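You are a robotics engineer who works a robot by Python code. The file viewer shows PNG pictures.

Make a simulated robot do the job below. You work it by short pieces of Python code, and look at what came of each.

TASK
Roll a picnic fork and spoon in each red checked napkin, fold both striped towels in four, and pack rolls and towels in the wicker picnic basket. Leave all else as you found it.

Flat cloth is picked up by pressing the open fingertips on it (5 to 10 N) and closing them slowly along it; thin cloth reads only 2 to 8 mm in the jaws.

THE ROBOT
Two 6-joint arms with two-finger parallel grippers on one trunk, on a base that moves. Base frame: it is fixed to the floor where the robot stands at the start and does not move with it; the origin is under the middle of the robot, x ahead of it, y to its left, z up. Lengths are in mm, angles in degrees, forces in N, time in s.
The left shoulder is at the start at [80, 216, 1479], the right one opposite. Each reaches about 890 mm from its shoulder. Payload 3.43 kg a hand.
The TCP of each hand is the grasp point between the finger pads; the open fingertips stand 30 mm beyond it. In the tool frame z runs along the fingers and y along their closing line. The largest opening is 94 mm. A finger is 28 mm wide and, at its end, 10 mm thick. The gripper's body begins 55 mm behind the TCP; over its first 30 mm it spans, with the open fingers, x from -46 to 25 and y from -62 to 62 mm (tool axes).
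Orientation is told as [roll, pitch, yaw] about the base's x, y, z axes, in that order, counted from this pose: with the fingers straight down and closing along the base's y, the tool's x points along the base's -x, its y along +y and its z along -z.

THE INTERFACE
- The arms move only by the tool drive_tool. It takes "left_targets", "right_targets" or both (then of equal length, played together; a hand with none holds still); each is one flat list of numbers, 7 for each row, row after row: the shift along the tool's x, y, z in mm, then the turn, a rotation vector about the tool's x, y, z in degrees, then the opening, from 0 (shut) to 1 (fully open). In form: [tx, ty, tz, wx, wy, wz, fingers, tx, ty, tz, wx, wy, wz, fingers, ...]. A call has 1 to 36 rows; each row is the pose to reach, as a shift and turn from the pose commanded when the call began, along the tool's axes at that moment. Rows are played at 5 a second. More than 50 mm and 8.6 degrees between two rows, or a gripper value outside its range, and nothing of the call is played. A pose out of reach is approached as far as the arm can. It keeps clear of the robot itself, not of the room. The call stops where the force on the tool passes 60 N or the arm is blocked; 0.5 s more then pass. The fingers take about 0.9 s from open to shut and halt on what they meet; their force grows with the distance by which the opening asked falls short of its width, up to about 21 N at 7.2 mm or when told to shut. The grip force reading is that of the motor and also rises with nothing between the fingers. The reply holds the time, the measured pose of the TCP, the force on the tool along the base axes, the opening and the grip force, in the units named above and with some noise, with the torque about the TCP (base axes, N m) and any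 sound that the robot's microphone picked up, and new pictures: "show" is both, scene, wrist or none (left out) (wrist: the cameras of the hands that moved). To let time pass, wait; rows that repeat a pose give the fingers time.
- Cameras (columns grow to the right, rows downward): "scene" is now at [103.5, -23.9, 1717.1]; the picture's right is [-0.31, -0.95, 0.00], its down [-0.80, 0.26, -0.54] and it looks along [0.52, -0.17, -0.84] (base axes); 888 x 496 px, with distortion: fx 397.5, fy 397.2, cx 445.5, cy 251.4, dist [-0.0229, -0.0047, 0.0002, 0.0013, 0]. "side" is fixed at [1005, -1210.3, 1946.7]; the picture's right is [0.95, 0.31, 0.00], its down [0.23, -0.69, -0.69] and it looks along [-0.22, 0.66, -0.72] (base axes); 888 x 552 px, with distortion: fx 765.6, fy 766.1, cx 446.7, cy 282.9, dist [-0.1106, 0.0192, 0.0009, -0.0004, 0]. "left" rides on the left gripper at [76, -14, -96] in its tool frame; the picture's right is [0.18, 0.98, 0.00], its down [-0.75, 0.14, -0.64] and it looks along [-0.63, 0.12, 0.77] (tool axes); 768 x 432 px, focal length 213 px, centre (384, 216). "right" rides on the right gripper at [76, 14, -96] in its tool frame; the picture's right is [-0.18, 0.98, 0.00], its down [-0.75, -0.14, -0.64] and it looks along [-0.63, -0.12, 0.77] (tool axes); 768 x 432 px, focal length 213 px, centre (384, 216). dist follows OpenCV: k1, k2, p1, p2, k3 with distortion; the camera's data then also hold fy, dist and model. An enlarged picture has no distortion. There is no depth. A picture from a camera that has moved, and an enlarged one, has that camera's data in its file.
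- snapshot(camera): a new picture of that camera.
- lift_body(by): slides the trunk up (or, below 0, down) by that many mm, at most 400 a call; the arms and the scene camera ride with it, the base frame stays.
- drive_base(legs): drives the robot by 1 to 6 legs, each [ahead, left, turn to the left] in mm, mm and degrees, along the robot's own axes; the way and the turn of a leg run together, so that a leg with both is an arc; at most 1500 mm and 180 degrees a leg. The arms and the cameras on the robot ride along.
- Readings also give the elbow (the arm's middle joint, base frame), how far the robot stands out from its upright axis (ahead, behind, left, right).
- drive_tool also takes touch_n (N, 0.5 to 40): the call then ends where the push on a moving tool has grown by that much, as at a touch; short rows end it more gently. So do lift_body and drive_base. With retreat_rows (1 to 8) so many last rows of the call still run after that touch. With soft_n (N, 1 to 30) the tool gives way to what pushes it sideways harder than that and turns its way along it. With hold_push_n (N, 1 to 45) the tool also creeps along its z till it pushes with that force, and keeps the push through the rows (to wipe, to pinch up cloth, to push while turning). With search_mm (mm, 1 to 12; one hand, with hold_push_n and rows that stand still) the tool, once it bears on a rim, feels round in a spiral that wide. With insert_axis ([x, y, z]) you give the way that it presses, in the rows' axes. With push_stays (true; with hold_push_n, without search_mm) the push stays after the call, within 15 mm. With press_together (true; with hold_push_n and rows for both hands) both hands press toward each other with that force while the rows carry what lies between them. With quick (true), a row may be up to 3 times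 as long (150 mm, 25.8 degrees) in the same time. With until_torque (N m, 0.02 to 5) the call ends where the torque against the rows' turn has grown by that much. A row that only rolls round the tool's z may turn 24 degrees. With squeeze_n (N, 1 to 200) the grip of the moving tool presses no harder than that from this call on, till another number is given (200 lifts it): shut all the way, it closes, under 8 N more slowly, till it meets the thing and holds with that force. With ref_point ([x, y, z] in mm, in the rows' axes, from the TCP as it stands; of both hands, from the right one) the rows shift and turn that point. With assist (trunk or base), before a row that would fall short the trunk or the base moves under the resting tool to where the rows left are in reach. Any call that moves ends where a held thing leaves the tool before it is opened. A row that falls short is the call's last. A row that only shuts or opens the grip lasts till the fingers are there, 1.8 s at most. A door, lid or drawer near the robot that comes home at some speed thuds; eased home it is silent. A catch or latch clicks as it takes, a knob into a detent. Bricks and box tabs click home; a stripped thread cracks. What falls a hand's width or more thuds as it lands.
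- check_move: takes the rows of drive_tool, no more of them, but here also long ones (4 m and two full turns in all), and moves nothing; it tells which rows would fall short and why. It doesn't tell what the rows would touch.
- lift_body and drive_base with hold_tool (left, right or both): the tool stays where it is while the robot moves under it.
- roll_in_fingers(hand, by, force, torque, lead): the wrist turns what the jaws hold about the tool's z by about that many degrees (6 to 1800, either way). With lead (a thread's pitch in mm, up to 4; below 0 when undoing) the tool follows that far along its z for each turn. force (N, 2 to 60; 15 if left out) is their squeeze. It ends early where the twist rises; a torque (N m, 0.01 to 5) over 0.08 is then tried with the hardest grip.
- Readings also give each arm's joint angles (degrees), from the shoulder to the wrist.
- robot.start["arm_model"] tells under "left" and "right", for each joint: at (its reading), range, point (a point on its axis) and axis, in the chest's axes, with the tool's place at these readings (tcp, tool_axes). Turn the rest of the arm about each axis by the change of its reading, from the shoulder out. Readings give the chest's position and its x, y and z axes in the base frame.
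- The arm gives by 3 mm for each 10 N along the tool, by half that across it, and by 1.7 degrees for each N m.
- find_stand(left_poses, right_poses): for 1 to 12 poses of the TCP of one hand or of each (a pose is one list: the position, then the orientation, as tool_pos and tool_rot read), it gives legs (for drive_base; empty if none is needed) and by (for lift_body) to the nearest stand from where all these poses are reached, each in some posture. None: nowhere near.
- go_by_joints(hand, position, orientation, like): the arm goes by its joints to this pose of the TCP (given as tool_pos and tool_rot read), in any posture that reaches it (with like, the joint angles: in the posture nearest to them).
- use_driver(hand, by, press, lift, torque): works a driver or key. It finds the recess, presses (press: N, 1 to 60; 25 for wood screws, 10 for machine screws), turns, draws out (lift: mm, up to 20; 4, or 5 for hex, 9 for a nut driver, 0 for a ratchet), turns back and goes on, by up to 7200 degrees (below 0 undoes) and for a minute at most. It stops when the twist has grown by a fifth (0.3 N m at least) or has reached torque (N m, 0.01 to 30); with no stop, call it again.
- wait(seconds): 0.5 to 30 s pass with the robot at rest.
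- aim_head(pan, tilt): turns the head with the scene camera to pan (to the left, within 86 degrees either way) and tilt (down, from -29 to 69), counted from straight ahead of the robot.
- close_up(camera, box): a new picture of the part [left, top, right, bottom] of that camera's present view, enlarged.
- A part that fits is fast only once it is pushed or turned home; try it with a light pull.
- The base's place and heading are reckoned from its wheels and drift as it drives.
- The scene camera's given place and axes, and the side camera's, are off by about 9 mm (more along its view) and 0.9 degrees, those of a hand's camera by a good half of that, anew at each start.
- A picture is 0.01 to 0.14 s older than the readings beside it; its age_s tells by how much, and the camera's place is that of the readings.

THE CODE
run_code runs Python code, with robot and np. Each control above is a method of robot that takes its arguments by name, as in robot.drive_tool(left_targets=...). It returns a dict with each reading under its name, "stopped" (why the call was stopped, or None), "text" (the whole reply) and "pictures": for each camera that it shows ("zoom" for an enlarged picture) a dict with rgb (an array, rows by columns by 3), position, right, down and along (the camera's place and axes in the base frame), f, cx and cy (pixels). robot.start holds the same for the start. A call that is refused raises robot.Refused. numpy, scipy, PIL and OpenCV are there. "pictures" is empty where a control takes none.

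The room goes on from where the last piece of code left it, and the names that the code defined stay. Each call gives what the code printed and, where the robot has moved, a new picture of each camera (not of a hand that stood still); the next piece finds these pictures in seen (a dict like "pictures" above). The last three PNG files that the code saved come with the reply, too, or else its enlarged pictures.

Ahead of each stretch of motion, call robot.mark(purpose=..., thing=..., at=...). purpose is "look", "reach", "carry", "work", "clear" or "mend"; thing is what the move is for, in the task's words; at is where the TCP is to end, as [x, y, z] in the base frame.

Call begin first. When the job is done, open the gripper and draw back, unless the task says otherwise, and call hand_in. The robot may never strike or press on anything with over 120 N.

Request:
begin()

```text
The code runs in /workdir/runs/start0.
time_s: 0.0
left_tool_pos: [518.7, 18.5, 1021.9]
left_tool_rot: [0.0, 0.0, 0.0]
left_ft_force: [0.0, 0.0, 0.0]
left_moment: [0.0, 0.0, 0.0]
left_width: 94.0
left_grasp_force: 0.0
left_joint angles: [-24.2, 21.8, 0.0, 87.7, 0.0, -109.5, 24.2]
left_elbow: [234.0, 146.0, 1156.0]
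right_tool_pos: [548.9, -365.7, 1057.4]
right_tool_rot: [0.0, 0.0, 0.0]
right_ft_force: [0.0, 0.0, 0.0]
right_moment: [0.0, 0.0, 0.0]
right_width: 94.0
right_grasp_force: 0.0
right_joint angles: [17.7, 25.1, 0.0, 89.1, 0.0, -114.2, -17.7]
right_elbow: [258.0, -273.0, 1166.0]
trunk travel left (down, up): [-810.0, 30.0]
robot x, y, heading: [0.8, 2.7, -0.2]
stands out: [600.0, 330.0, 310.0, 430.0]
chest position: [0.4, -0.1, 1478.8]
chest axes: [[1.0, 0.0, -0.0003], [0.0, 1.0, 0.0001], [0.0003, -0.0001, 1.0]]
head pan, tilt: [-18.0, 57.1]
at 0 s; pictures: scene, right, left, side
```

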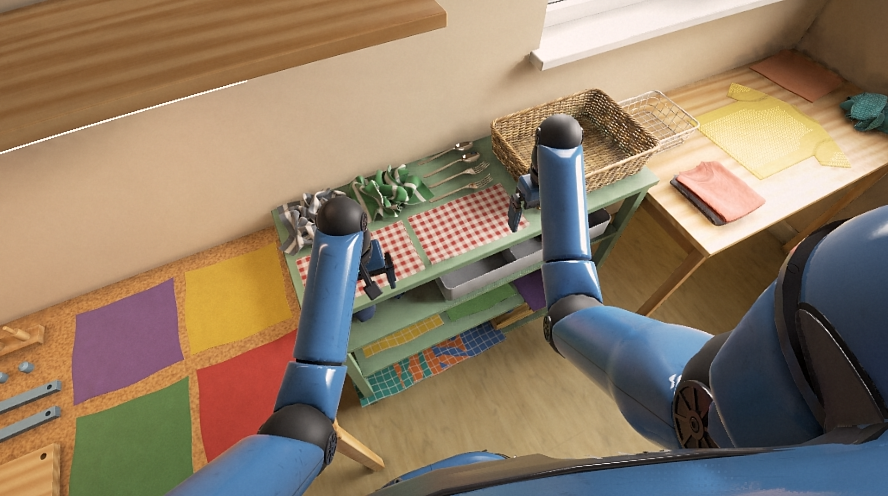

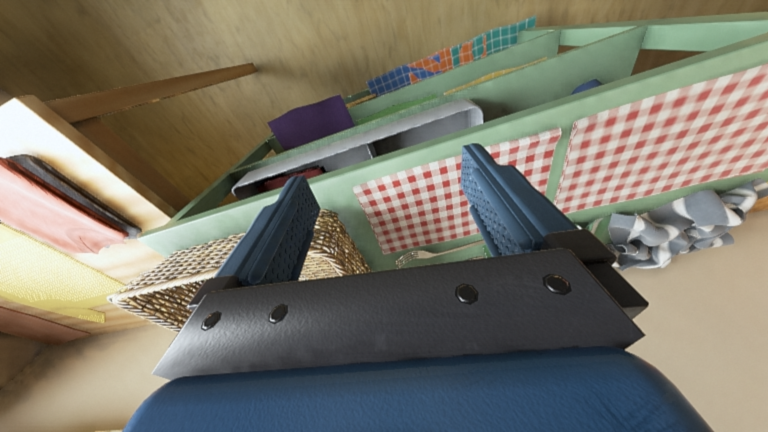

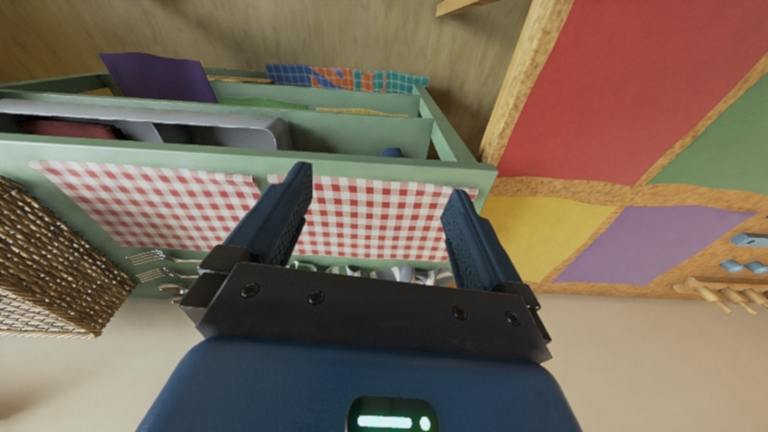

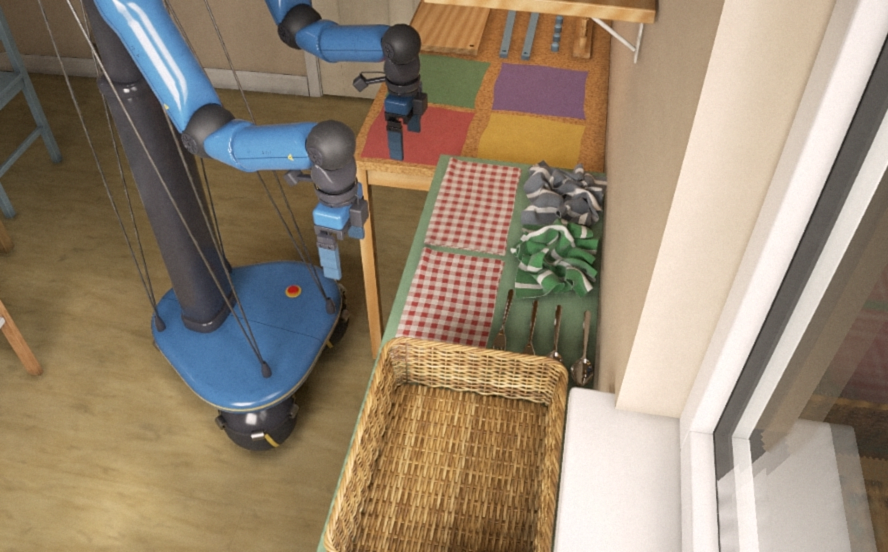

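```python
import cv2, json
from PIL import Image
S=robot.start
print(S.keys())
for k,v in S['pictures'].items():
    print(k,{a:(b if a!='rgb' else b.shape) for a,b in v.items()})
print(S['arm_model'])
a=robot.close_up(camera='scene',box=[260,110,540,320])
b=robot.close_up(camera='side',box=[380,140,640,400])
c=robot.close_up(camera='scene',box=[400,70,710,250])
print(a['text'])
print({k:v for k,v in a['pictures']['zoom'].items() if k!='rgb'})
```

```text
dict_keys(['stopped', 'text', 'time_s', 'left_tool_pos', 'left_tool_rot', 'left_ft_force', 'left_moment', 'left_width', 'left_grasp_force', 'left_joint angles', 'left_elbow', 'right_tool_pos', 'right_tool_rot', 'right_ft_force', 'right_moment', 'right_width', 'right_grasp_force', 'right_joint angles', 'right_elbow', 'trunk travel left (down, up)', 'robot x, y, heading', 'stands out', 'chest position', 'chest axes', 'head pan, tilt', 'pictures', 'arm_model'])
scene {'position': array([ 103.5,  -23.9, 1717.1]), 'right': array([-0.3084, -0.9512,  0.    ]), 'down': array([-0.7991,  0.2591, -0.5425]), 'along': array([ 0.516 , -0.1673, -0.8401]), 'f': 397.5, 'cx': 445.5, 'cy': 251.4, 'fy': 397.2, 'dist': array([-0.0229, -0.0047,  0.0002,  0.0013,  0.    ]), 'model': 'radial', 'age_s': 0.019, 'rgb': (496, 888, 3)}
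right {'position': array([ 472.4, -351. , 1153.2]), 'right': array([1.841e-01, 9.829e-01, 3.000e-04]), 'down': array([ 0.7528, -0.1412,  0.6429]), 'along': array([ 0.632 , -0.1182, -0.7659]), 'f': 212.9, 'cx': 384.0, 'cy': 216.0, 'age_s': 0.044, 'rgb': (432, 768, 3)}
left {'position': array([ 441.5,    4.4, 1118.9]), 'right': array([-1.847e-01,  9.828e-01,  6.000e-04]), 'down': array([0.7531, 0.1411, 0.6426]), 'along': array([ 0.6315,  0.1193, -0.7661]), 'f': 212.9, 'cx': 384.0, 'cy': 216.0, 'age_s': 0.045, 'rgb': (432, 768, 3)}
side {'position': array([ 1005. , -1210.3,  1946.7]), 'right': array([0.9499, 0.3127, 0.    ]), 'down': array([ 0.2262, -0.6873, -0.6903]), 'along': array([-0.2158,  0.6556, -0.7236]), 'f': 765.6, 'cx': 446.7, 'cy': 282.9, 'fy': 766.1, 'dist': array([-0.1106,  0.0192,  0.0009, -0.0004,  0.    ]), 'model': 'radial', 'age_s': 0.046, 'rgb': (552, 888, 3)}
{'left': {'at': [-24.2, 21.82, 0.0, 87.66, -0.02, -109.5, 24.2], 'range': [[-107.0, 107.0], [-66.0, 124.0], [0.0, 0.0], [2.0, 147.0], [-164.0, 164.0], [-115.0, 115.0], [-172.0, 172.0]], 'point': [[79.6, 215.8, 102.1], [79.6, 215.7, 0.2], [116.5, 199.2, -100.7], [233.9, 146.4, -322.5], [332.5, 102.1, -323.4], [518.2, 18.6, -251.4], [518.2, 18.6, -321.4]], 'axis': [[-0.0003, 0.0001, 1.0], [-0.41, -0.9121, 0.0], [0.0, 0.0, 0.0], [-0.41, -0.9121, 0.0], [-0.8598, 0.3865, -0.3337], [-0.4099, -0.9121, -0.0003], [-0.0001, -0.0003, 1.0]], 'slides': [False, False, False, False, False, False, False], 'tcp': [518.2, 18.7, -456.4], 'tool_axes': [[-1.0, 0.0, -0.0001], [0.0, 1.0, 0.0003], [0.0001, 0.0003, -1.0]]}, 'right': {'at': [17.74, 25.08, 0.0, 89.12, -0.01, -114.17, -17.73], 'range': [[-107.0, 107.0], [-66.0, 124.0], [0.0, 0.0], [2.0, 147.0], [-164.0, 164.0], [-115.0, 115.0], [-172.0, 172.0]], 'point': [[79.6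, -215.5, 102.1], [79.6, -215.5, 0.2], [123.5, -229.6, -98.2], [258.0, -272.6, -312.3], [360.7, -305.4, -304.4], [548.3, -365.5, -215.8], [548.3, -365.5, -285.8]], 'axis': [[0.0003, -0.0001, -1.0], [-0.3047, -0.9524, 0.0], [0.0, 0.0, 0.0], [-0.3047, -0.9524, 0.0], [0.8687, -0.2779, 0.4101], [-0.3048, -0.9524, 0.0002], [0.0006, -0.0004, -1.0]], 'slides': [False, False, False, False, False, False, False], 'tcp': [548.4, -365.5, -420.8], 'tool_axes': [[-1.0, 0.0003, -0.0006], [0.0003, 1.0, -0.0004], [0.0006, -0.0004, -1.0]]}}
2.35 times; it has an f, cx and cy of its own
{'position': array([ 103.5,  -23.9, 1717.1]), 'right': array([-0.3084, -0.9512,  0.    ]), 'down': array([-0.7991,  0.2591, -0.5425]), 'along': array([ 0.516 , -0.1673, -0.8401]), 'f': 934.0, 'cx': 553.0, 'cy': 335.9, 'age_s': 0.019}
at 0 s; pictures: 002_zoom.png, 003_zoom.png, 004_zoom.png
```

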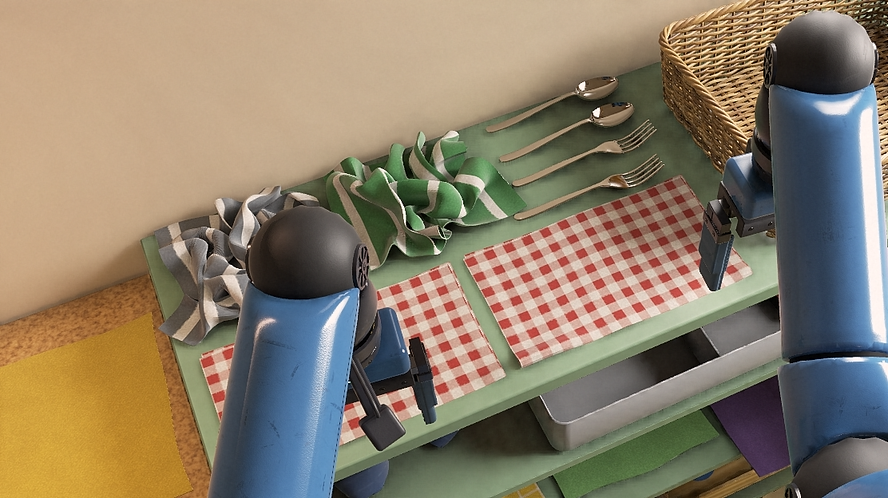

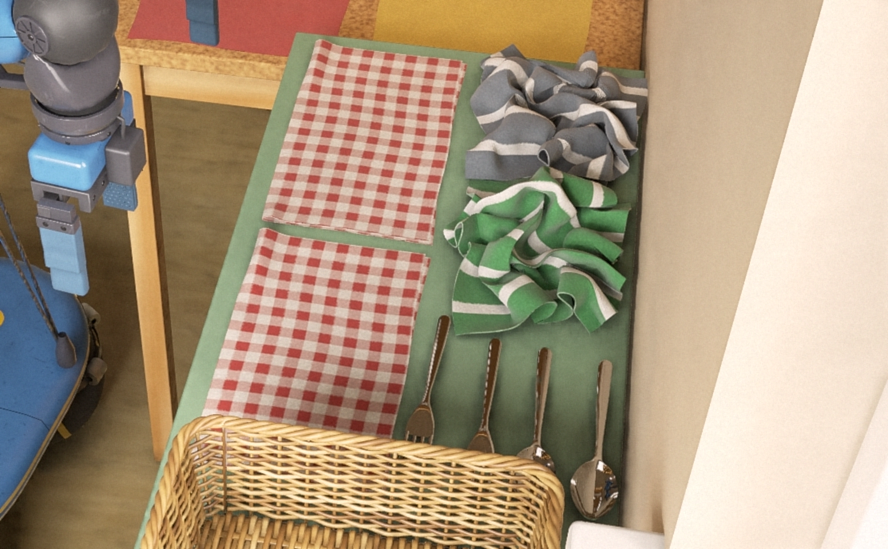

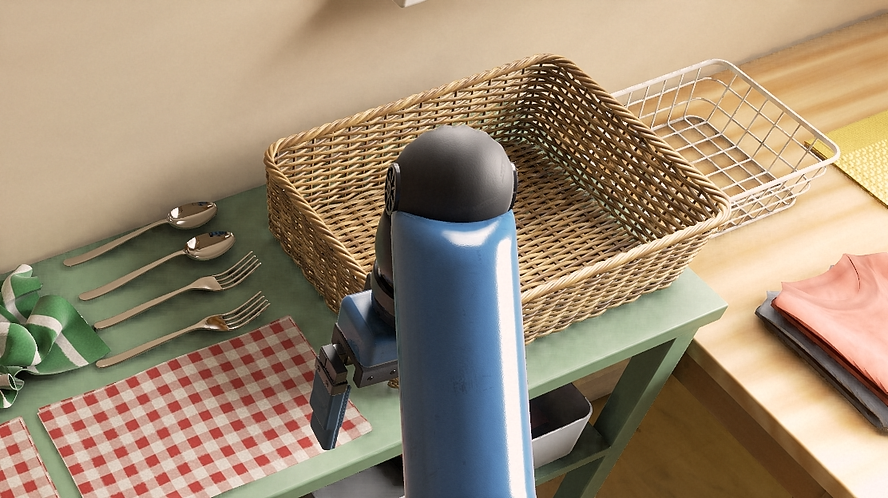

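```python
from scipy.spatial.transform import Rotation as Rot
def ray(p,u,v):
    f=p['f']; fy=p.get('fy',f)
    if 'dist' in p and p['dist'] is not None:
        K=np.array([[f,0,p['cx']],[0,fy,p['cy']],[0,0,1]])
        xy=cv2.undistortPoints(np.array([[[u,v]]],float),K,np.array(p['dist'],float))[0,0]
    else: xy=((u-p['cx'])/f,(v-p['cy'])/fy)
    d=np.array(p['along'])+xy[0]*np.array(p['right'])+xy[1]*np.array(p['down'])
    return np.array(p['position'],float),d/np.linalg.norm(d)
def onz(p,u,v,z):
    o,d=ray(p,u,v); return o+d*(z-o[2])/d[2]
def tri(*obs):
    A=np.zeros((3,3));b=np.zeros(3);rs=[]
    for p,u,v in obs:
        o,d=ray(p,u,v);M=np.eye(3)-np.outer(d,d);A+=M;b+=M@o;rs.append((o,M))
    X=np.linalg.solve(A,b)
    return X,[round(float(np.linalg.norm(M@(X-o))),1) for o,M in rs]
def proj(p,X):
    X=np.atleast_2d(np.array(X,float))-np.array(p['position'])
    c=np.stack([X@np.array(p['right']),X@np.array(p['down']),X@np.array(p['along'])],1)
    f=p['f']; fy=p.get('fy',f)
    K=np.array([[f,0,p['cx']],[0,fy,p['cy']],[0,0,1]])
    d=np.array(p['dist'],float) if 'dist' in p else np.zeros(5)
    return cv2.projectPoints(c,np.zeros(3),np.zeros(3),K,d)[0][:,0]
np.set_printoptions(precision=1,suppress=True,linewidth=160)
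Z1=a['pictures']['zoom'];Z2=b['pictures']['zoom'];Z3=c['pictures']['zoom']
pairs={'napR far-left':((463,256),(429,255)),'napR near-left':((522,367),(261,228)),'napL far-right':((450,263),(433,243)),'napL near-right':((505,376),(263,220)),
'napL far-left':((200,354),(465,62)),'fork1 handle':((515,217),(444,317)),'fork2 handle':((513,184),(495,339)),'spoon1 handle':((501,159),(544,348)),'spoon2 handle':((487,130),(605,361)),'cart far-left':((141,240),(646,71))}
for k,(p,q) in pairs.items(): print(k,tri((Z1,*p),(Z2,*q)))
d1=robot.close_up(camera='side',box=[410,215,530,290])
d2=robot.close_up(camera='side',box=[490,150,630,310])
d3=robot.close_up(camera='scene',box=[395,130,545,270])
```

```text
napR far-left (array([ 769.6, -129.1,  857.9]), [1.3, 1.3])
napR near-left (array([ 603.6, -149.2,  861.9]), [2.4, 2.4])
napL far-right (array([ 767.6, -111.5,  855.9]), [2.9, 2.9])
napL near-right (array([ 600.5, -130.4,  856. ]), [0.8, 0.8])
napL far-left (array([728.1, 175.9, 856.8]), [0.5, 0.5])
fork1 handle (array([ 805.3, -203.7,  858.7]), [0.2, 0.2])
fork2 handle (array([ 856.7, -216.2,  858.7]), [0.6, 0.6])
spoon1 handle (array([ 901.6, -213.6,  858.7]), [1.1, 1.1])
spoon2 handle (array([ 957.3, -210.8,  857.2]), [1.5, 1.5])
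cart far-left (array([917.8, 227.5, 850.4]), [2.8, 2.8])
at 0 s; pictures: 005_zoom.png, 006_zoom.png, 007_zoom.png
```

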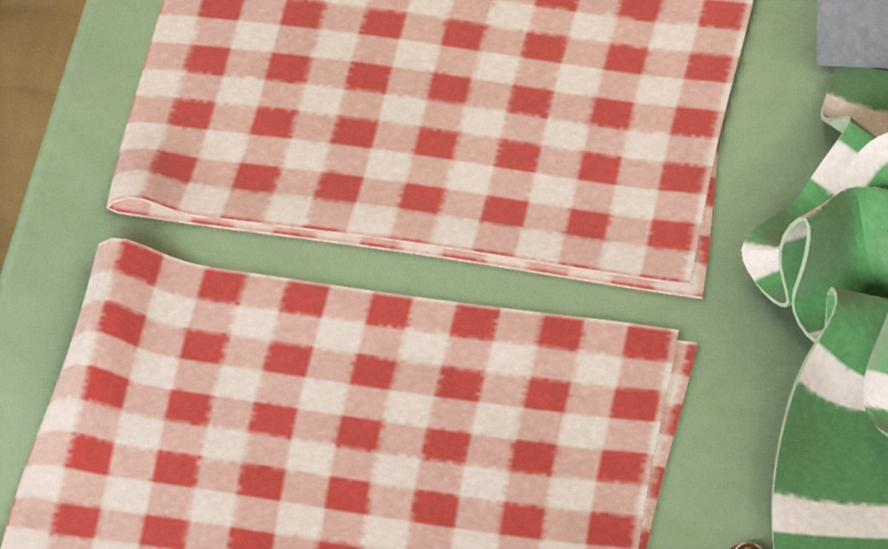

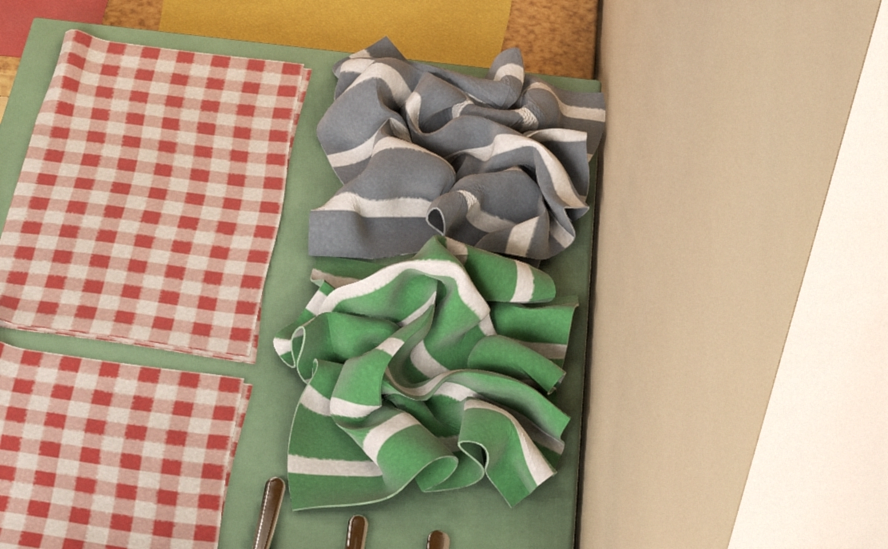

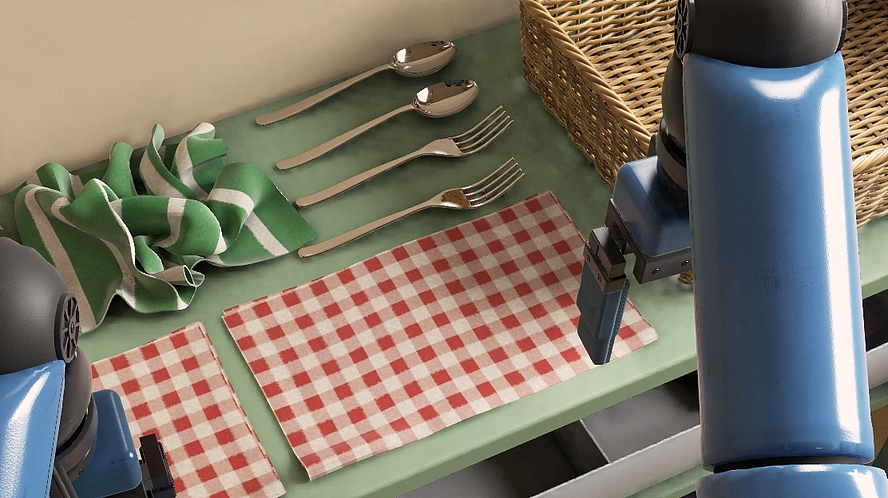

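```python
def ortho(p,z,xr,yr,s=1.5,grid=50,name=None):
    # picture: up = +x, left = +y
    xs=np.arange(xr[1],xr[0],-1/s); ys=np.arange(yr[1],yr[0],-1/s)
    Y,X=np.meshgrid(ys,xs)
    P=np.stack([X.ravel(),Y.ravel(),np.full(X.size,z)],1)-np.array(p['position'])
    cx=P@np.array(p['right']);cy=P@np.array(p['down']);cz=P@np.array(p['along'])
    cz=np.where(cz<1,1e-3,cz)
    x=cx/cz;y=cy/cz
    if 'dist' in p:
        k1,k2,p1,p2,k3=p['dist'];r2=x*x+y*y;k=1+k1*r2+k2*r2*r2+k3*r2**3
        x,y=x*k+2*p1*x*y+p2*(r2+2*x*x),y*k+p1*(r2+2*y*y)+2*p2*x*y
    u=(x*p['f']+p['cx']).reshape(X.shape).astype(np.float32);v=(y*p.get('fy',p['f'])+p['cy']).reshape(X.shape).astype(np.float32)
    im=cv2.remap(np.ascontiguousarray(p['rgb']),u,v,cv2.INTER_CUBIC)
    if grid:
        ov=im.copy()
        for gx in range(int(np.ceil(xr[0]/grid))*grid,int(xr[1])+1,grid):
            r=int(round((xr[1]-gx)*s));cv2.line(ov,(0,r),(im.shape[1],r),(0,255,255),1)
        for gy in range(int(np.ceil(yr[0]/grid))*grid,int(yr[1])+1,grid):
            c=int(round((yr[1]-gy)*s));cv2.line(ov,(c,0),(c,im.shape[0]),(0,255,255),1)
        im=cv2.addWeighted(ov,0.35,im,0.65,0)
        for gx in range(int(np.ceil(xr[0]/grid))*grid,int(xr[1])+1,grid):
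            r=int(round((xr[1]-gx)*s));cv2.putText(im,str(gx),(2,r-2),0,0.4,(0,0,255),1,cv2.LINE_AA)
        for gy in range(int(np.ceil(yr[0]/grid))*grid,int(yr[1])+1,grid):
            c=int(round((yr[1]-gy)*s));cv2.putText(im,str(gy),(c+2,12),0,0.4,(0,0,255),1,cv2.LINE_AA)
    if name: Image.fromarray(im).save(name)
    return im
ortho(S['pictures']['scene'],856,(450,1150),(-1000,350),s=1.0,name='o1.png')
ortho(Z1,856,(520,1020),(-500,270),s=1.6,name='o2.png')
ortho(Z2,856,(520,1020),(-500,270),s=1.6,name='o3.png');
```

```text
at 0 s; pictures: o1.png, o2.png, o3.png
```

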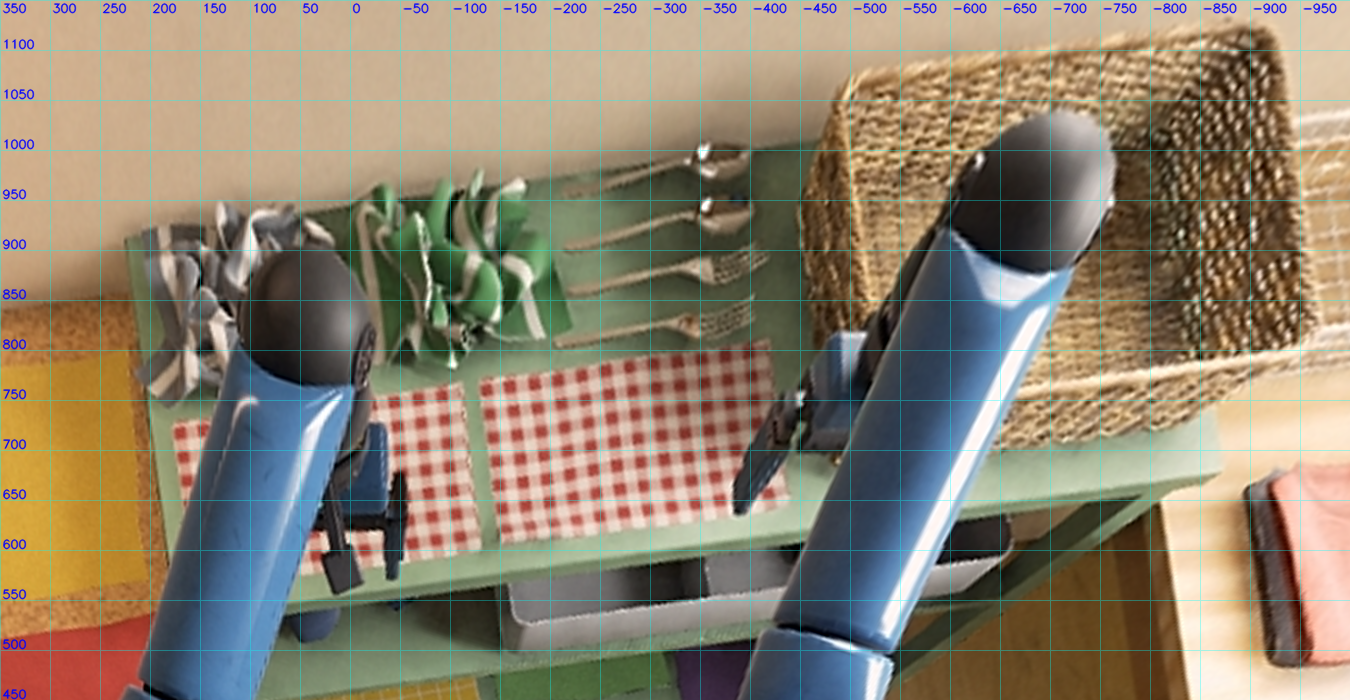

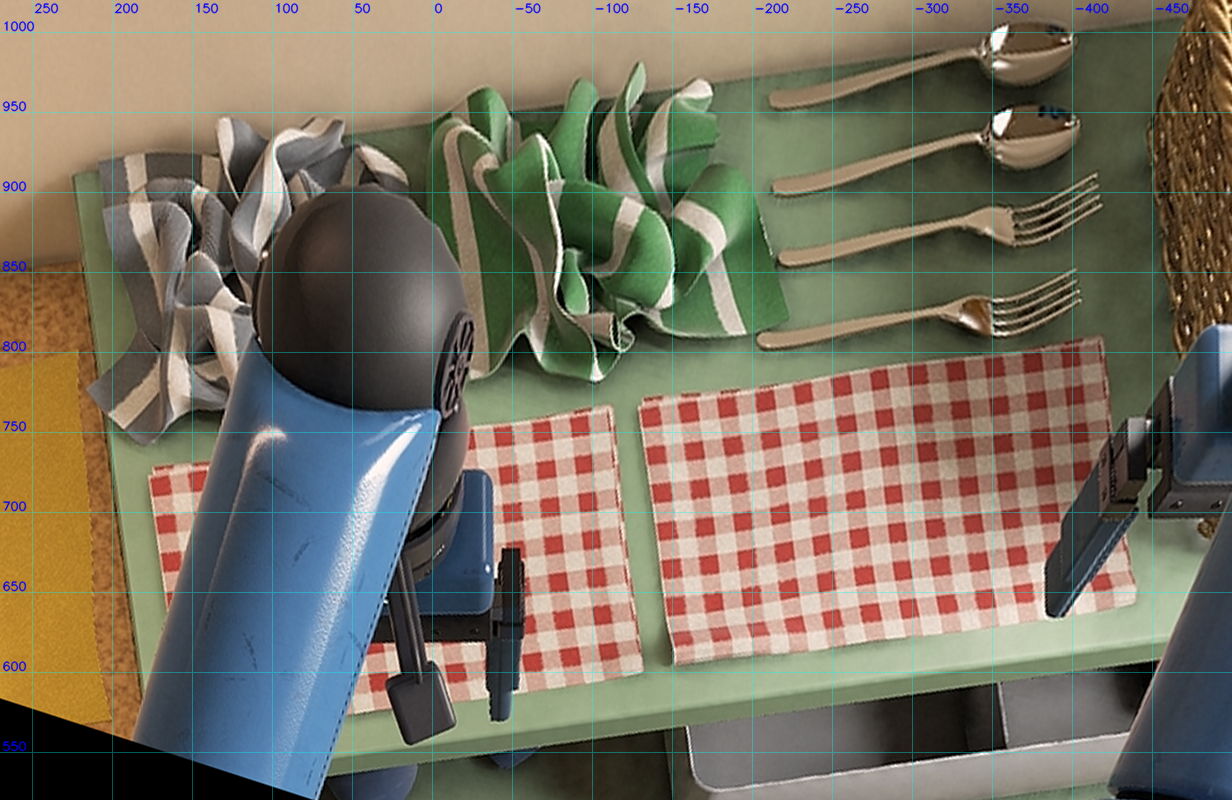

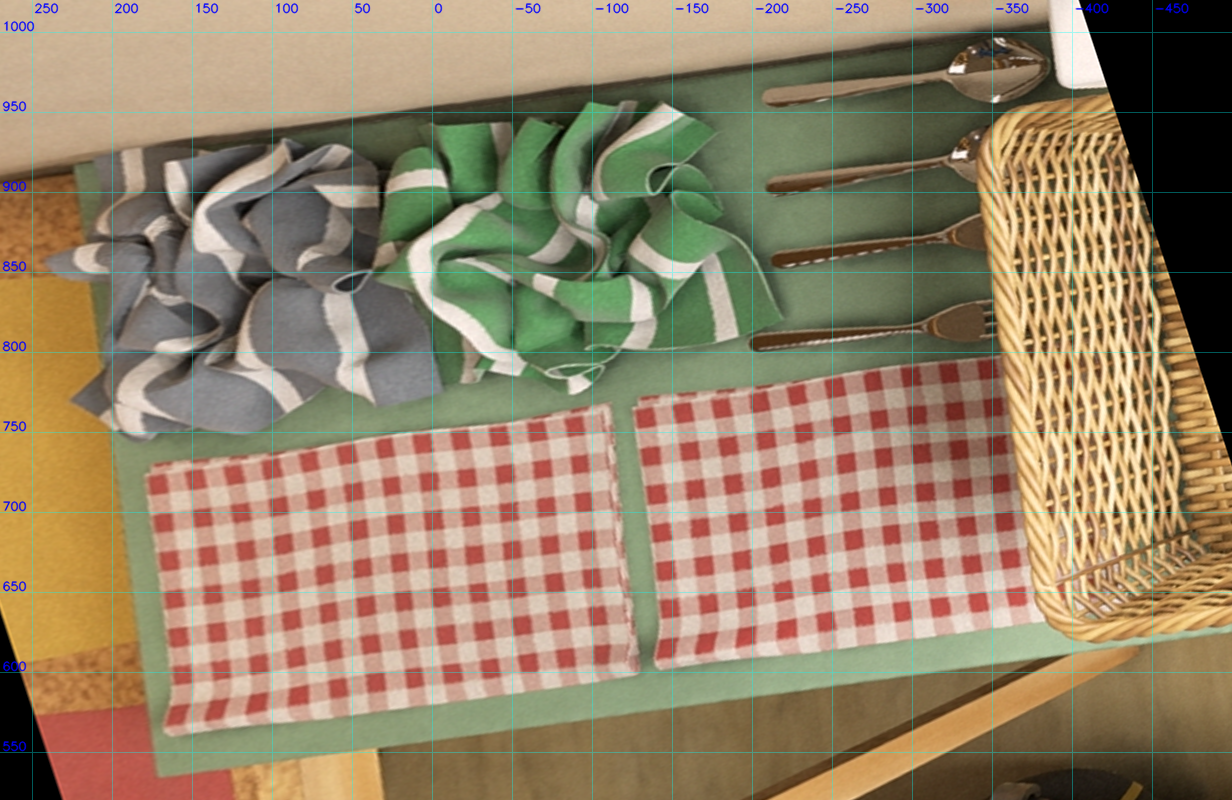

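```python
import time
sc=S['pictures']['scene'];sd=S['pictures']['side']
print('rim far-left',tri((Z3,274,152),(sd,561,368)))
print('sill front-left top',tri((sc,531,52),(sd,570,388)))
print('shelf front-right',tri((sc,446,12),(sd,425,2)))
print('shelf back-right', tri((sc,446,28),(sd,655,22)))
for z in (960,980,1000):
    print(z,[onz(Z3,*q,z) for q in [(274,152),(550,60),(725,208),(525,298)]],onz(sd,393,343,z),onz(sd,561,368,z),onz(sd,330,520,z))
print('cart', onz(Z3,727,305,855),onz(Z2,296,33,855),onz(Z2,646,71,855),onz(Z3,265,497,855))
e1=robot.close_up(camera='side',box=[300,300,660,552])
e2=robot.close_up(camera='side',box=[380,0,720,200])
e3=robot.close_up(camera='side',box=[100,220,420,460])
```

```text
rim far-left (array([ 944.2, -441.7,  961. ]), [2.2, 2.2])
sill front-left top (array([ 987.2, -567.2, 1112.6]), [21.4, 21.4])
shelf front-right (array([ 645.7, -205.2, 1434.4]), [7.3, 7.3])
shelf back-right (array([ 920.1, -233.6, 1372.6]), [99.7, 99.7])
960 [array([ 942.9, -443.1,  960. ]), array([ 992.4, -798.6,  960. ]), array([ 723., -845.,  960.]), array([ 675.4, -592.1,  960. ])] [ 669.2 -474.9  960. ] [ 945.6 -438.9  960. ] [ 699.  -798.8  960. ]
980 [array([ 920.7, -432. ,  980. ]), array([ 968.9, -778.1,  980. ]), array([ 706.6, -823.3,  980. ]), array([ 660.3, -577.1,  980. ])] [ 676.  -489.8  980. ] [ 946.8 -454.6  980. ] [ 705.2 -807.1  980. ]
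1000 [array([ 898.5, -421. , 1000. ]), array([ 945.4, -757.6, 1000. ]), array([ 690.3, -801.6, 1000. ]), array([ 645.2, -562.1, 1000. ])] [ 682.8 -504.7 1000. ] [ 948.  -470.2 1000. ] [ 711.4 -815.4 1000. ]
cart [ 678.6 -872.6  855. ] [534.7 170.5 855. ] [919.6 225.3 855. ] [ 602.1 -309.4  855. ]
at 0 s; pictures: 008_zoom.png, 009_zoom.png, 010_zoom.png
```

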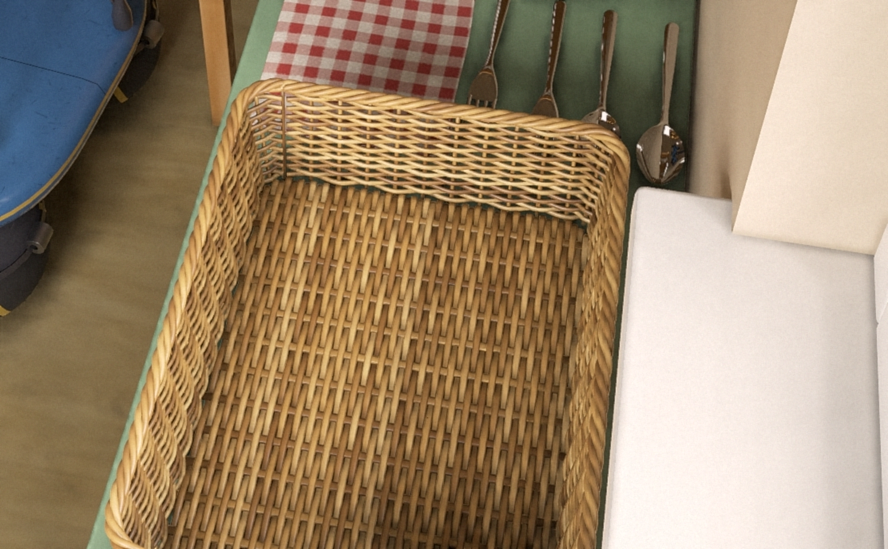

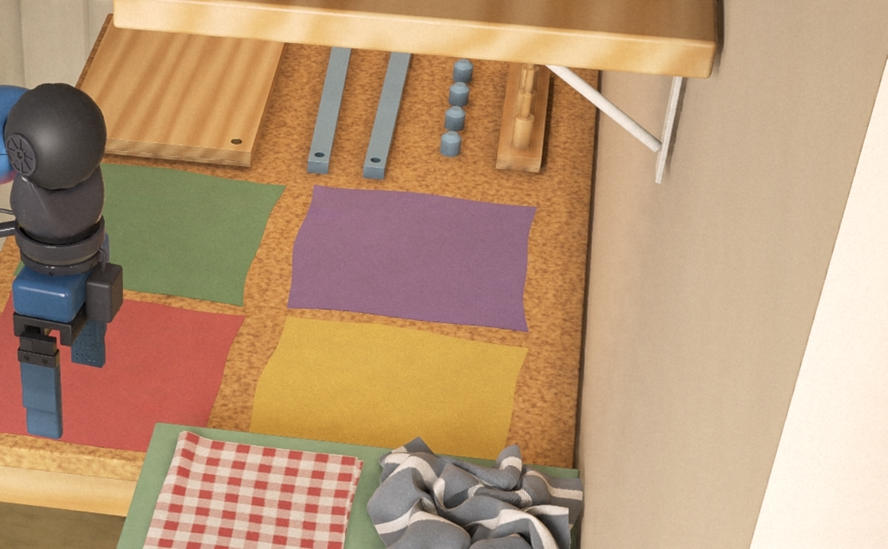

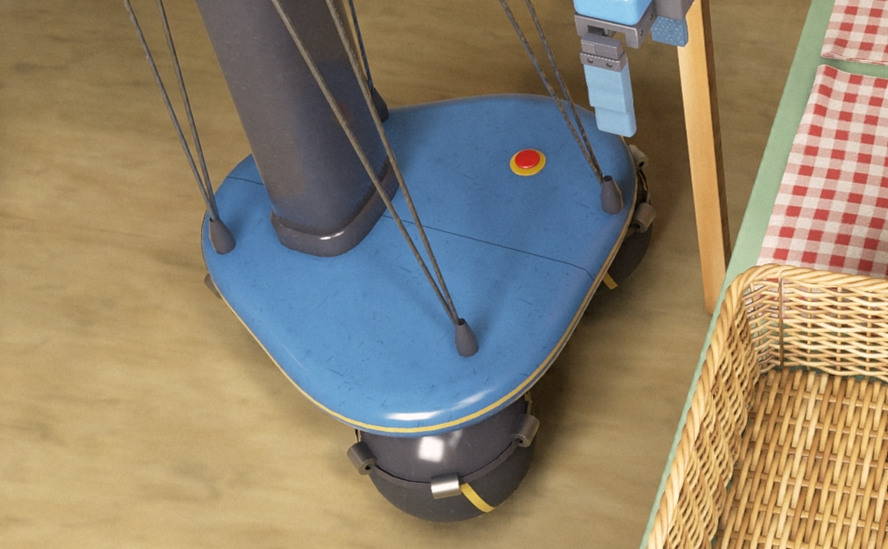

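```python
TH=7.8; O=np.array([534.7,170.5,0.])
eD=np.array([np.cos(np.radians(TH)),np.sin(np.radians(TH)),0]); eS=np.array([-eD[1],eD[0],0]); eZ=np.array([0,0,1.])
def W(d,s,z): return O+d*eD+s*eS+z*eZ
def C(X): X=np.array(X,float)-O; return np.array([X@eD,X@eS,X[2]])
R0=np.diag([-1.,1,-1])
def Rrpy(r): return Rot.from_euler('xyz',r,degrees=True).as_matrix()@R0
def rpy(R): return Rot.from_matrix(R@R0.T).as_euler('xyz',degrees=True)
AM=S['arm_model']
def fk(h,q,pts=False):
    m=AM[h];R=np.eye(3);t=np.zeros(3);P=[]
    for i in range(7):
        p=np.array(m['point'][i]);P.append(R@p+t);ax=np.array(m['axis'][i])
        if np.linalg.norm(ax)<.5: continue
        r=Rot.from_rotvec(ax/np.linalg.norm(ax)*np.radians(q[i]-m['at'][i])).as_matrix()
        t=t+R@(p-r@p);R=R@r
    out=(R@np.array(m['tcp'])+t,R@np.array(m['tool_axes']).T)
    return out+(P,) if pts else out
from scipy.optimize import least_squares
def ik(h,p,R,q0=None):
    m=AM[h];idx=[0,1,3,4,5,6];lo=np.array(m['range'])[idx,0];hi=np.array(m['range'])[idx,1]
    q0=np.array(m['at'] if q0 is None else q0,float)
    def f(x):
        q=np.zeros(7);q[idx]=x;a,b=fk(h,q)
        return np.r_[a-p,200*Rot.from_matrix(b@R.T).as_rotvec()]
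    r=least_squares(f,np.clip(q0[idx],lo+.1,hi-.1),bounds=(lo,hi));q=np.zeros(7);q[idx]=r.x
    return q,np.linalg.norm(r.fun)
print('base pts',[onz(sd,*q,z) for q,z in [((345,325),110),((262,448),0),((345,300),230),((260,412),230),((378,362),0)]])
print('left table corner',tri((sc,298,437),(sd,358,160)), 'leg foot',tri((sc,379,467),(sd,377,360)))
for nm,q in dict(napLnl=(560,168),napLnr=(600.5,-130.4),napLfl=(728,176),napLfr=(767.6,-111.5),napRnl=(603.6,-149),napRfl=(769.6,-129),napRfr=(808,-419),napRnr=(643,-440),rimFL=(944,-440),rimNL=(669,-475),shelf=(645.7,-205),sill=(987,-567),robot=(0,0)).items(): print(nm,C([*q,0]))
h1=robot.close_up(camera='side',box=[270,110,420,290])
h2=robot.close_up(camera='side',box=[330,15,460,170])
h3=robot.close_up(camera='scene',box=[320,250,600,480])
```

```text
base pts [array([209.7, 179.1, 110. ]), array([ 118. , -253.3,    0. ]), array([221.8, 180.3, 230. ]), array([ 165.8, -267.6,  230. ]), array([324.8, 152.2,   0. ])]
left table corner (array([309.9, 233.6, 754.9]), [22.2, 22.2]) leg foot (array([305.5, 185. , -37.5]), [0.1, 0.1])
napLnl [24.7 -5.9  0. ]
napLnr [  24.4 -307.     0. ]
napLfl [192.3 -20.8   0. ]
napLfr [ 192.5 -311.     0. ]
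napRnl [  24.9 -325.9    0. ]
napRfl [ 192.1 -328.6    0. ]
napRfr [ 190.8 -621.1    0. ]
napRnr [  24.4 -619.5    0. ]
rimFL [ 322.7 -660.4    0. ]
rimNL [  45.5 -657.8    0. ]
shelf [  59.  -387.1    0. ]
sill [ 348.  -792.1    0. ]
robot [-552.9  -96.4    0. ]
at 0 s; pictures: 011_zoom.png, 012_zoom.png, 013_zoom.png
```

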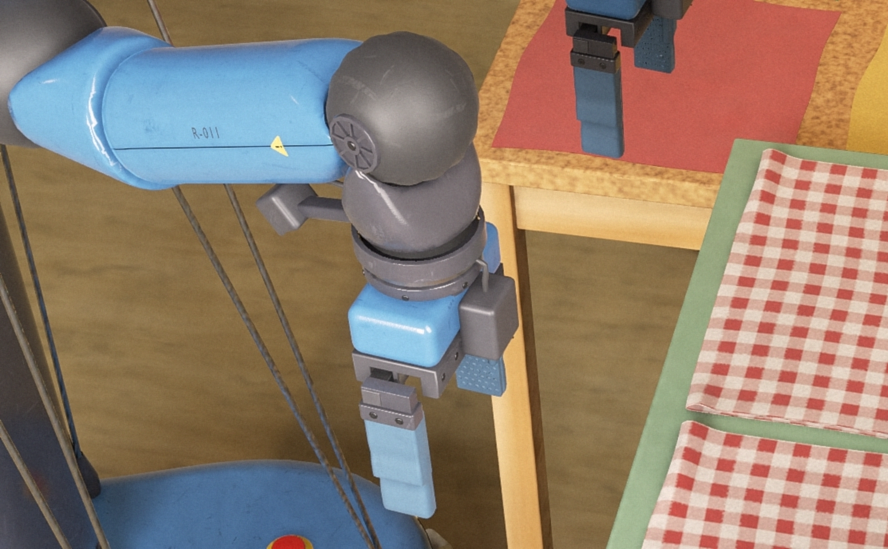

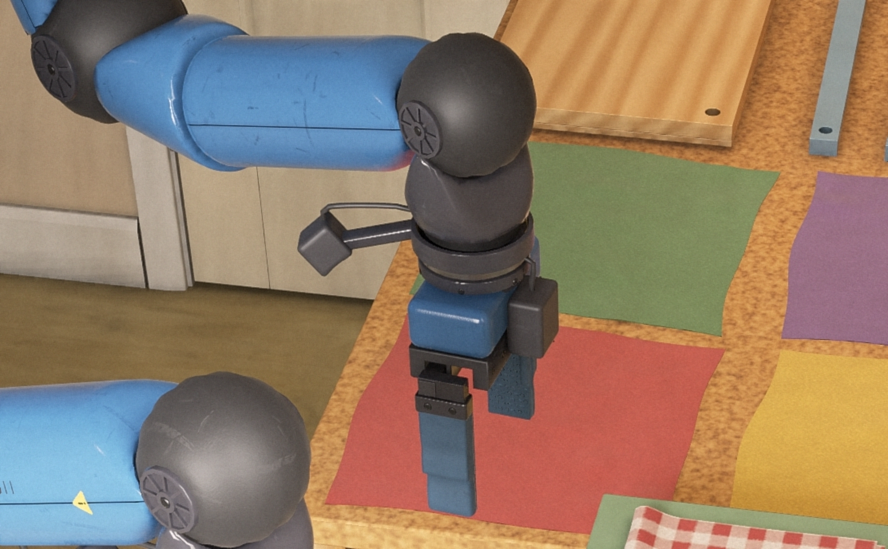

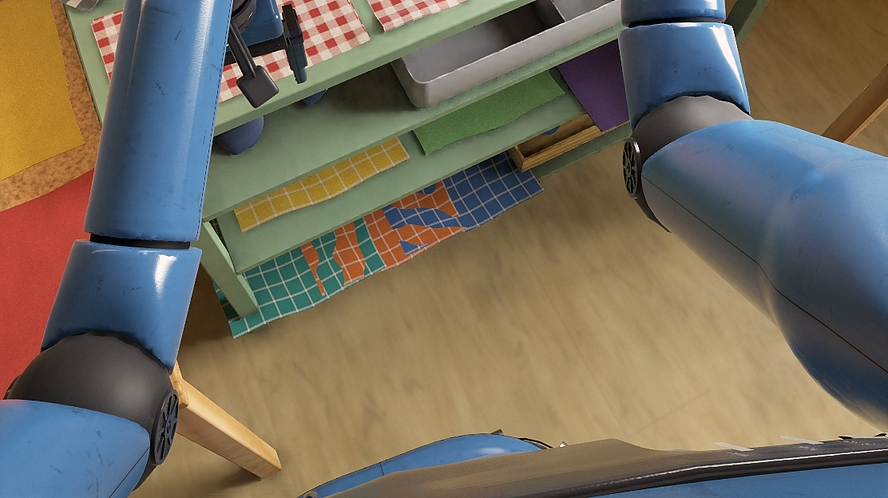

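```python
def Rc(yaw=0,lean=0,side=0):
    """tool orientation in the cart frame. lean>0: hand leans toward the robot (fingers point to the wall); side>0: hand leans to the left"""
    return Rot.from_euler('z',TH,degrees=True).as_matrix()@Rot.from_euler('y',-lean,degrees=True).as_matrix()@Rot.from_euler('x',-side,degrees=True).as_matrix()@Rot.from_euler('z',yaw,degrees=True).as_matrix()@R0
def test(h,stand,tip,R,cz=1479):
    ch=W(stand[0],stand[1],cz);Rb=Rot.from_euler('z',TH,degrees=True).as_matrix()
    p=W(*tip)-30*R[:,2]
    q,e=ik(h,Rb.T@(p-ch),Rb.T@R)
    P=fk(h,q,True)[2]
    return q,round(e,1),C(Rb@P[3]+ch)
for st in [(-470,-330),(-430,-330),(-390,-330)]:
  for cz in (1479,1420):
    print(st,cz)
    for h,tip,R in [('left',(100,-65,875),Rc(-90,-40)),('right',(100,-255,875),Rc(-90,-40)),('left',(100,-380,875),Rc(-90,-40)),('right',(100,-570,875),Rc(-90,-40)),('right',(40,-255,856),Rc(-90,0)),('left',(40,-380,856),Rc(-90,0)),('right',(370,-540,856),Rc(-90,20)),('right',(200,-850,860),Rc(-90,0)),('left',(300,-50,856),Rc(0,20))]:
        print('  ',h,tip,*test(h,st,tip,R,cz))
```

```text
(-470, -330) 1479
   left (100, -65, 875) [  4.4  50.8   0.   12.5  -2.8 -90.8 -94. ] 60.4 [ -87.   -91.  1278.7]
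   right (100, -255, 875) [-24.5  52.8   0.   12.5  15.2 -82.6 112.6] 96.7 [-107.3 -416.7 1289.4]
   left (100, -380, 875) [-22.6  52.5   0.   12.5  14.1 -84.  -69.2] 90.7 [-104.1 -233.3 1287.9]
   right (100, -570, 875) [  2.2  50.7   0.   12.5  -1.4 -91.   88. ] 59.7 [ -86.6 -557.1 1278.5]
   right (40, -255, 856) [-34.   30.    0.   49.8   0.  -79.8 124. ] 0.0 [-213.5 -426.2 1183.9]
   left (40, -380, 856) [-31.7  26.8   0.   55.1   0.  -81.9 -58.3] 0.0 [-223.1 -217.5 1172.5]
   right (370, -540, 856) [ -0.5  51.1   0.   12.5  -0.2 -32.7  90.6] 93.2 [ -85.  -543.1 1280.6]
   right (200, -850, 860) [ 27.3  52.3   0.   12.5  -0.  -53.7  62.7] 64.4 [-115.3 -687.4 1287. ]
   left (300, -50, 856) [  5.9  49.6   0.   12.5   2.9 -36.6  -7.7] 43.2 [ -92.   -83.3 1272.4]
(-470, -330) 1420
   left (100, -65, 875) [  4.4  54.8   0.   12.5  -2.9 -99.2 -94.2] 39.0 [ -73.6  -90.  1241.7]
   right (100, -255, 875) [-24.3  56.9   0.   12.5  15.5 -90.5 113.6] 76.4 [ -95.3 -412.1 1253.2]
   left (100, -380, 875) [-22.4  56.6   0.   12.5  14.4 -92.  -68.2] 70.2 [ -91.9 -237.6 1251.6]
   right (100, -570, 875) [  2.2  54.8   0.   12.5  -1.4 -99.4  87.9] 38.2 [ -73.2 -557.6 1241.4]
   right (40, -255, 856) [-34.   27.5   0.   64.6   0.  -92.2 124. ] 0.0 [-224.1 -433.3 1116. ]
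   left (40, -380, 856) [-31.7  24.9   0.   68.8   0.  -93.7 -58.3] 0.0 [-231.7 -212.2 1107.2]
   right (370, -540, 856) [ -0.5  55.4   0.   12.5  -0.2 -38.8  90.6] 66.0 [ -71. -543. 1245.]
   right (200, -850, 860) [ 27.3  57.    0.   12.5  -0.  -61.8  62.7] 41.7 [-102.4 -694.1 1253.8]
   left (300, -50, 856) [  6.   54.4   0.   12.5   2.8 -44.6  -7.5] 15.8 [ -75.9  -81.3 1239.2]
(-430, -330) 1479
   left (100, -65, 875) [  4.7  49.1   0.   12.5  -3.  -93.8 -94.2] 37.4 [ -53.2  -89.9 1269.9]
   right (100, -255, 875) [-25.9  51.5   0.   12.5  16.1 -85.4 113.5] 75.0 [ -74.3 -411.7 1282.7]
   left (100, -380, 875) [-23.9  51.2   0.   12.5  14.9 -86.8 -68.4] 68.8 [ -71.  -238.  1280.8]
   right (100, -570, 875) [  2.3  49.    0.   12.5  -1.5 -94.   87.9] 36.6 [ -52.7 -557.6 1269.5]
   right (40, -255, 856) [-36.7  22.7   0.   61.6   0.  -84.3 126.7] 0.0 [-210.5 -441.5 1159.3]
   left (40, -380, 856) [-34.2  19.9   0.   65.9   0.  -85.8 -55.7] 0.0 [-219.6 -203.3 1151. ]
   right (370, -540, 856) [ -0.5  50.2   0.   12.5  -0.2 -34.8  90.6] 62.9 [ -48.2 -543.  1275.7]
   right (200, -850, 860) [ 29.   51.5   0.   12.5  -0.  -56.8  61. ] 40.8 [ -81.8 -694.1 1282.9]
   left (300, -50, 856) [  6.4  48.6   0.   12.5   3.3 -39.3  -8.5] 14.4 [ -55.7  -81.3 1267.4]
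(-430, -330) 1420
   left (100, -65, 875) [   4.7   53.1    0.    12.5   -3.1 -102.4  -94.4] 14.9 [ -39.3  -88.8 1232.2]
   right (100, -255, 875) [-25.8  55.6   0.   12.5  16.4 -93.5 114.6] 54.0 [ -62.1 -406.5 1246.2]
   left (100, -380, 875) [-23.8  55.3   0.   12.5  15.2 -95.  -67.3] 47.6 [ -58.5 -242.9 1244.2]
   right (100, -570, 875) [   2.3   53.     0.    12.5   -1.5 -102.6   87.8] 14.0 [ -38.8 -558.2 1231.8]
   right (40, -255, 856) [-36.7  21.4   0.   74.2   0.  -95.7 126.7] 0.0 [-216.4 -445.9 1096.4]
   left (40, -380, 856) [-34.2  18.9   0.   78.    0.  -97.  -55.7] 0.0 [-224.3 -200.1 1089.3]
   right (370, -540, 856) [ -0.5  54.8   0.   12.5  -0.2 -42.1  90.6] 35.6 [ -32.9 -542.8 1241.5]
   right (200, -850, 860) [ 29.   56.3   0.   12.5  -0.  -65.4  61. ] 17.9 [ -68.5 -701.5 1250.2]
   left (300, -50, 856) [  6.4  41.8   0.   37.    2.6 -59.   -7.4] 0.0 [ -82.8  -84.1 1174.7]
(-390, -330) 1479
   left (100, -65, 875) [  5.   47.2   0.   12.5  -3.3 -96.5 -94.4] 14.8 [ -20.3  -88.8 1260.2]
   right (100, -255, 875) [-27.4  50.1   0.   12.5  17.1 -87.9 114.4] 54.0 [ -42.3 -406.5 1275.4]
   left (100, -380, 875) [-25.4  49.7   0.   12.5  15.9 -89.3 -67.5] 47.6 [ -38.8 -243.  1273.2]
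   right (100, -570, 875) [  2.5  47.1   0.   12.5  -1.6 -96.7  87.8] 14.0 [ -19.8 -558.2 1259.8]
   right (40, -255, 856) [-39.7  16.7   0.   70.6   0.  -87.3 129.7] 0.0 [-202.8 -456.4 1142.7]
   left (40, -380, 856) [-37.2  13.9   0.   74.5   0.  -88.5 -52.8] 0.0 [-212.2 -188.7 1136.3]
   right (370, -540, 856) [ -0.5  49.2   0.   12.5  -0.3 -37.3  90.7] 33.5 [ -11.6 -542.8 1270.7]
   right (200, -850, 860) [ 30.8  50.7   0.   12.5  -0.  -59.9  59.2] 18.1 [ -49.3 -701.3 1278.5]
   left (300, -50, 856) [  6.9  35.7   0.   37.    2.9 -52.9  -8.3] 0.0 [ -70.5  -85.2 1206.5]
(-390, -330) 1420
   left (100, -65, 875) [   5.    41.2    0.    33.8   -3.6 -115.   -95.3] 0.6 [ -44.6  -90.9 1172.1]
   right (100, -255, 875) [-27.3  54.2   0.   12.5  17.4 -96.2 115.6] 32.2 [ -29.8 -400.6 1238.5]
   left (100, -380, 875) [-25.3  53.8   0.   12.5  16.2 -97.7 -66.4] 25.5 [ -26.1 -248.6 1236.1]
   right (100, -570, 875) [   2.5   41.3    0.    33.6   -1.8 -115.    87.3] 1.8 [ -43.7 -557.2 1172.2]
   right (40, -255, 856) [-39.7  16.    0.   82.2   0.  -98.2 129.7] 0.0 [-206. -459. 1082.]
   left (40, -380, 856) [-37.2  13.4   0.   85.8   0.  -99.3 -52.8] 0.0 [-214.5 -187.  1076.3]
   right (370, -540, 856) [ -0.5  54.1   0.   12.5  -0.2 -45.7  90.7] 6.1 [   5.1 -542.6 1238. ]
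   right (200, -850, 860) [ 30.8  48.    0.   28.4  -0.  -76.4  59.2] 0.0 [ -57.7 -696.3 1205.4]
   left (300, -50, 856) [  6.9  31.    0.   56.3   2.5 -67.5  -7.5] 0.0 [ -93.6  -88.  1128.5]
at 0 s; pictures: none, as the robot has not moved
```

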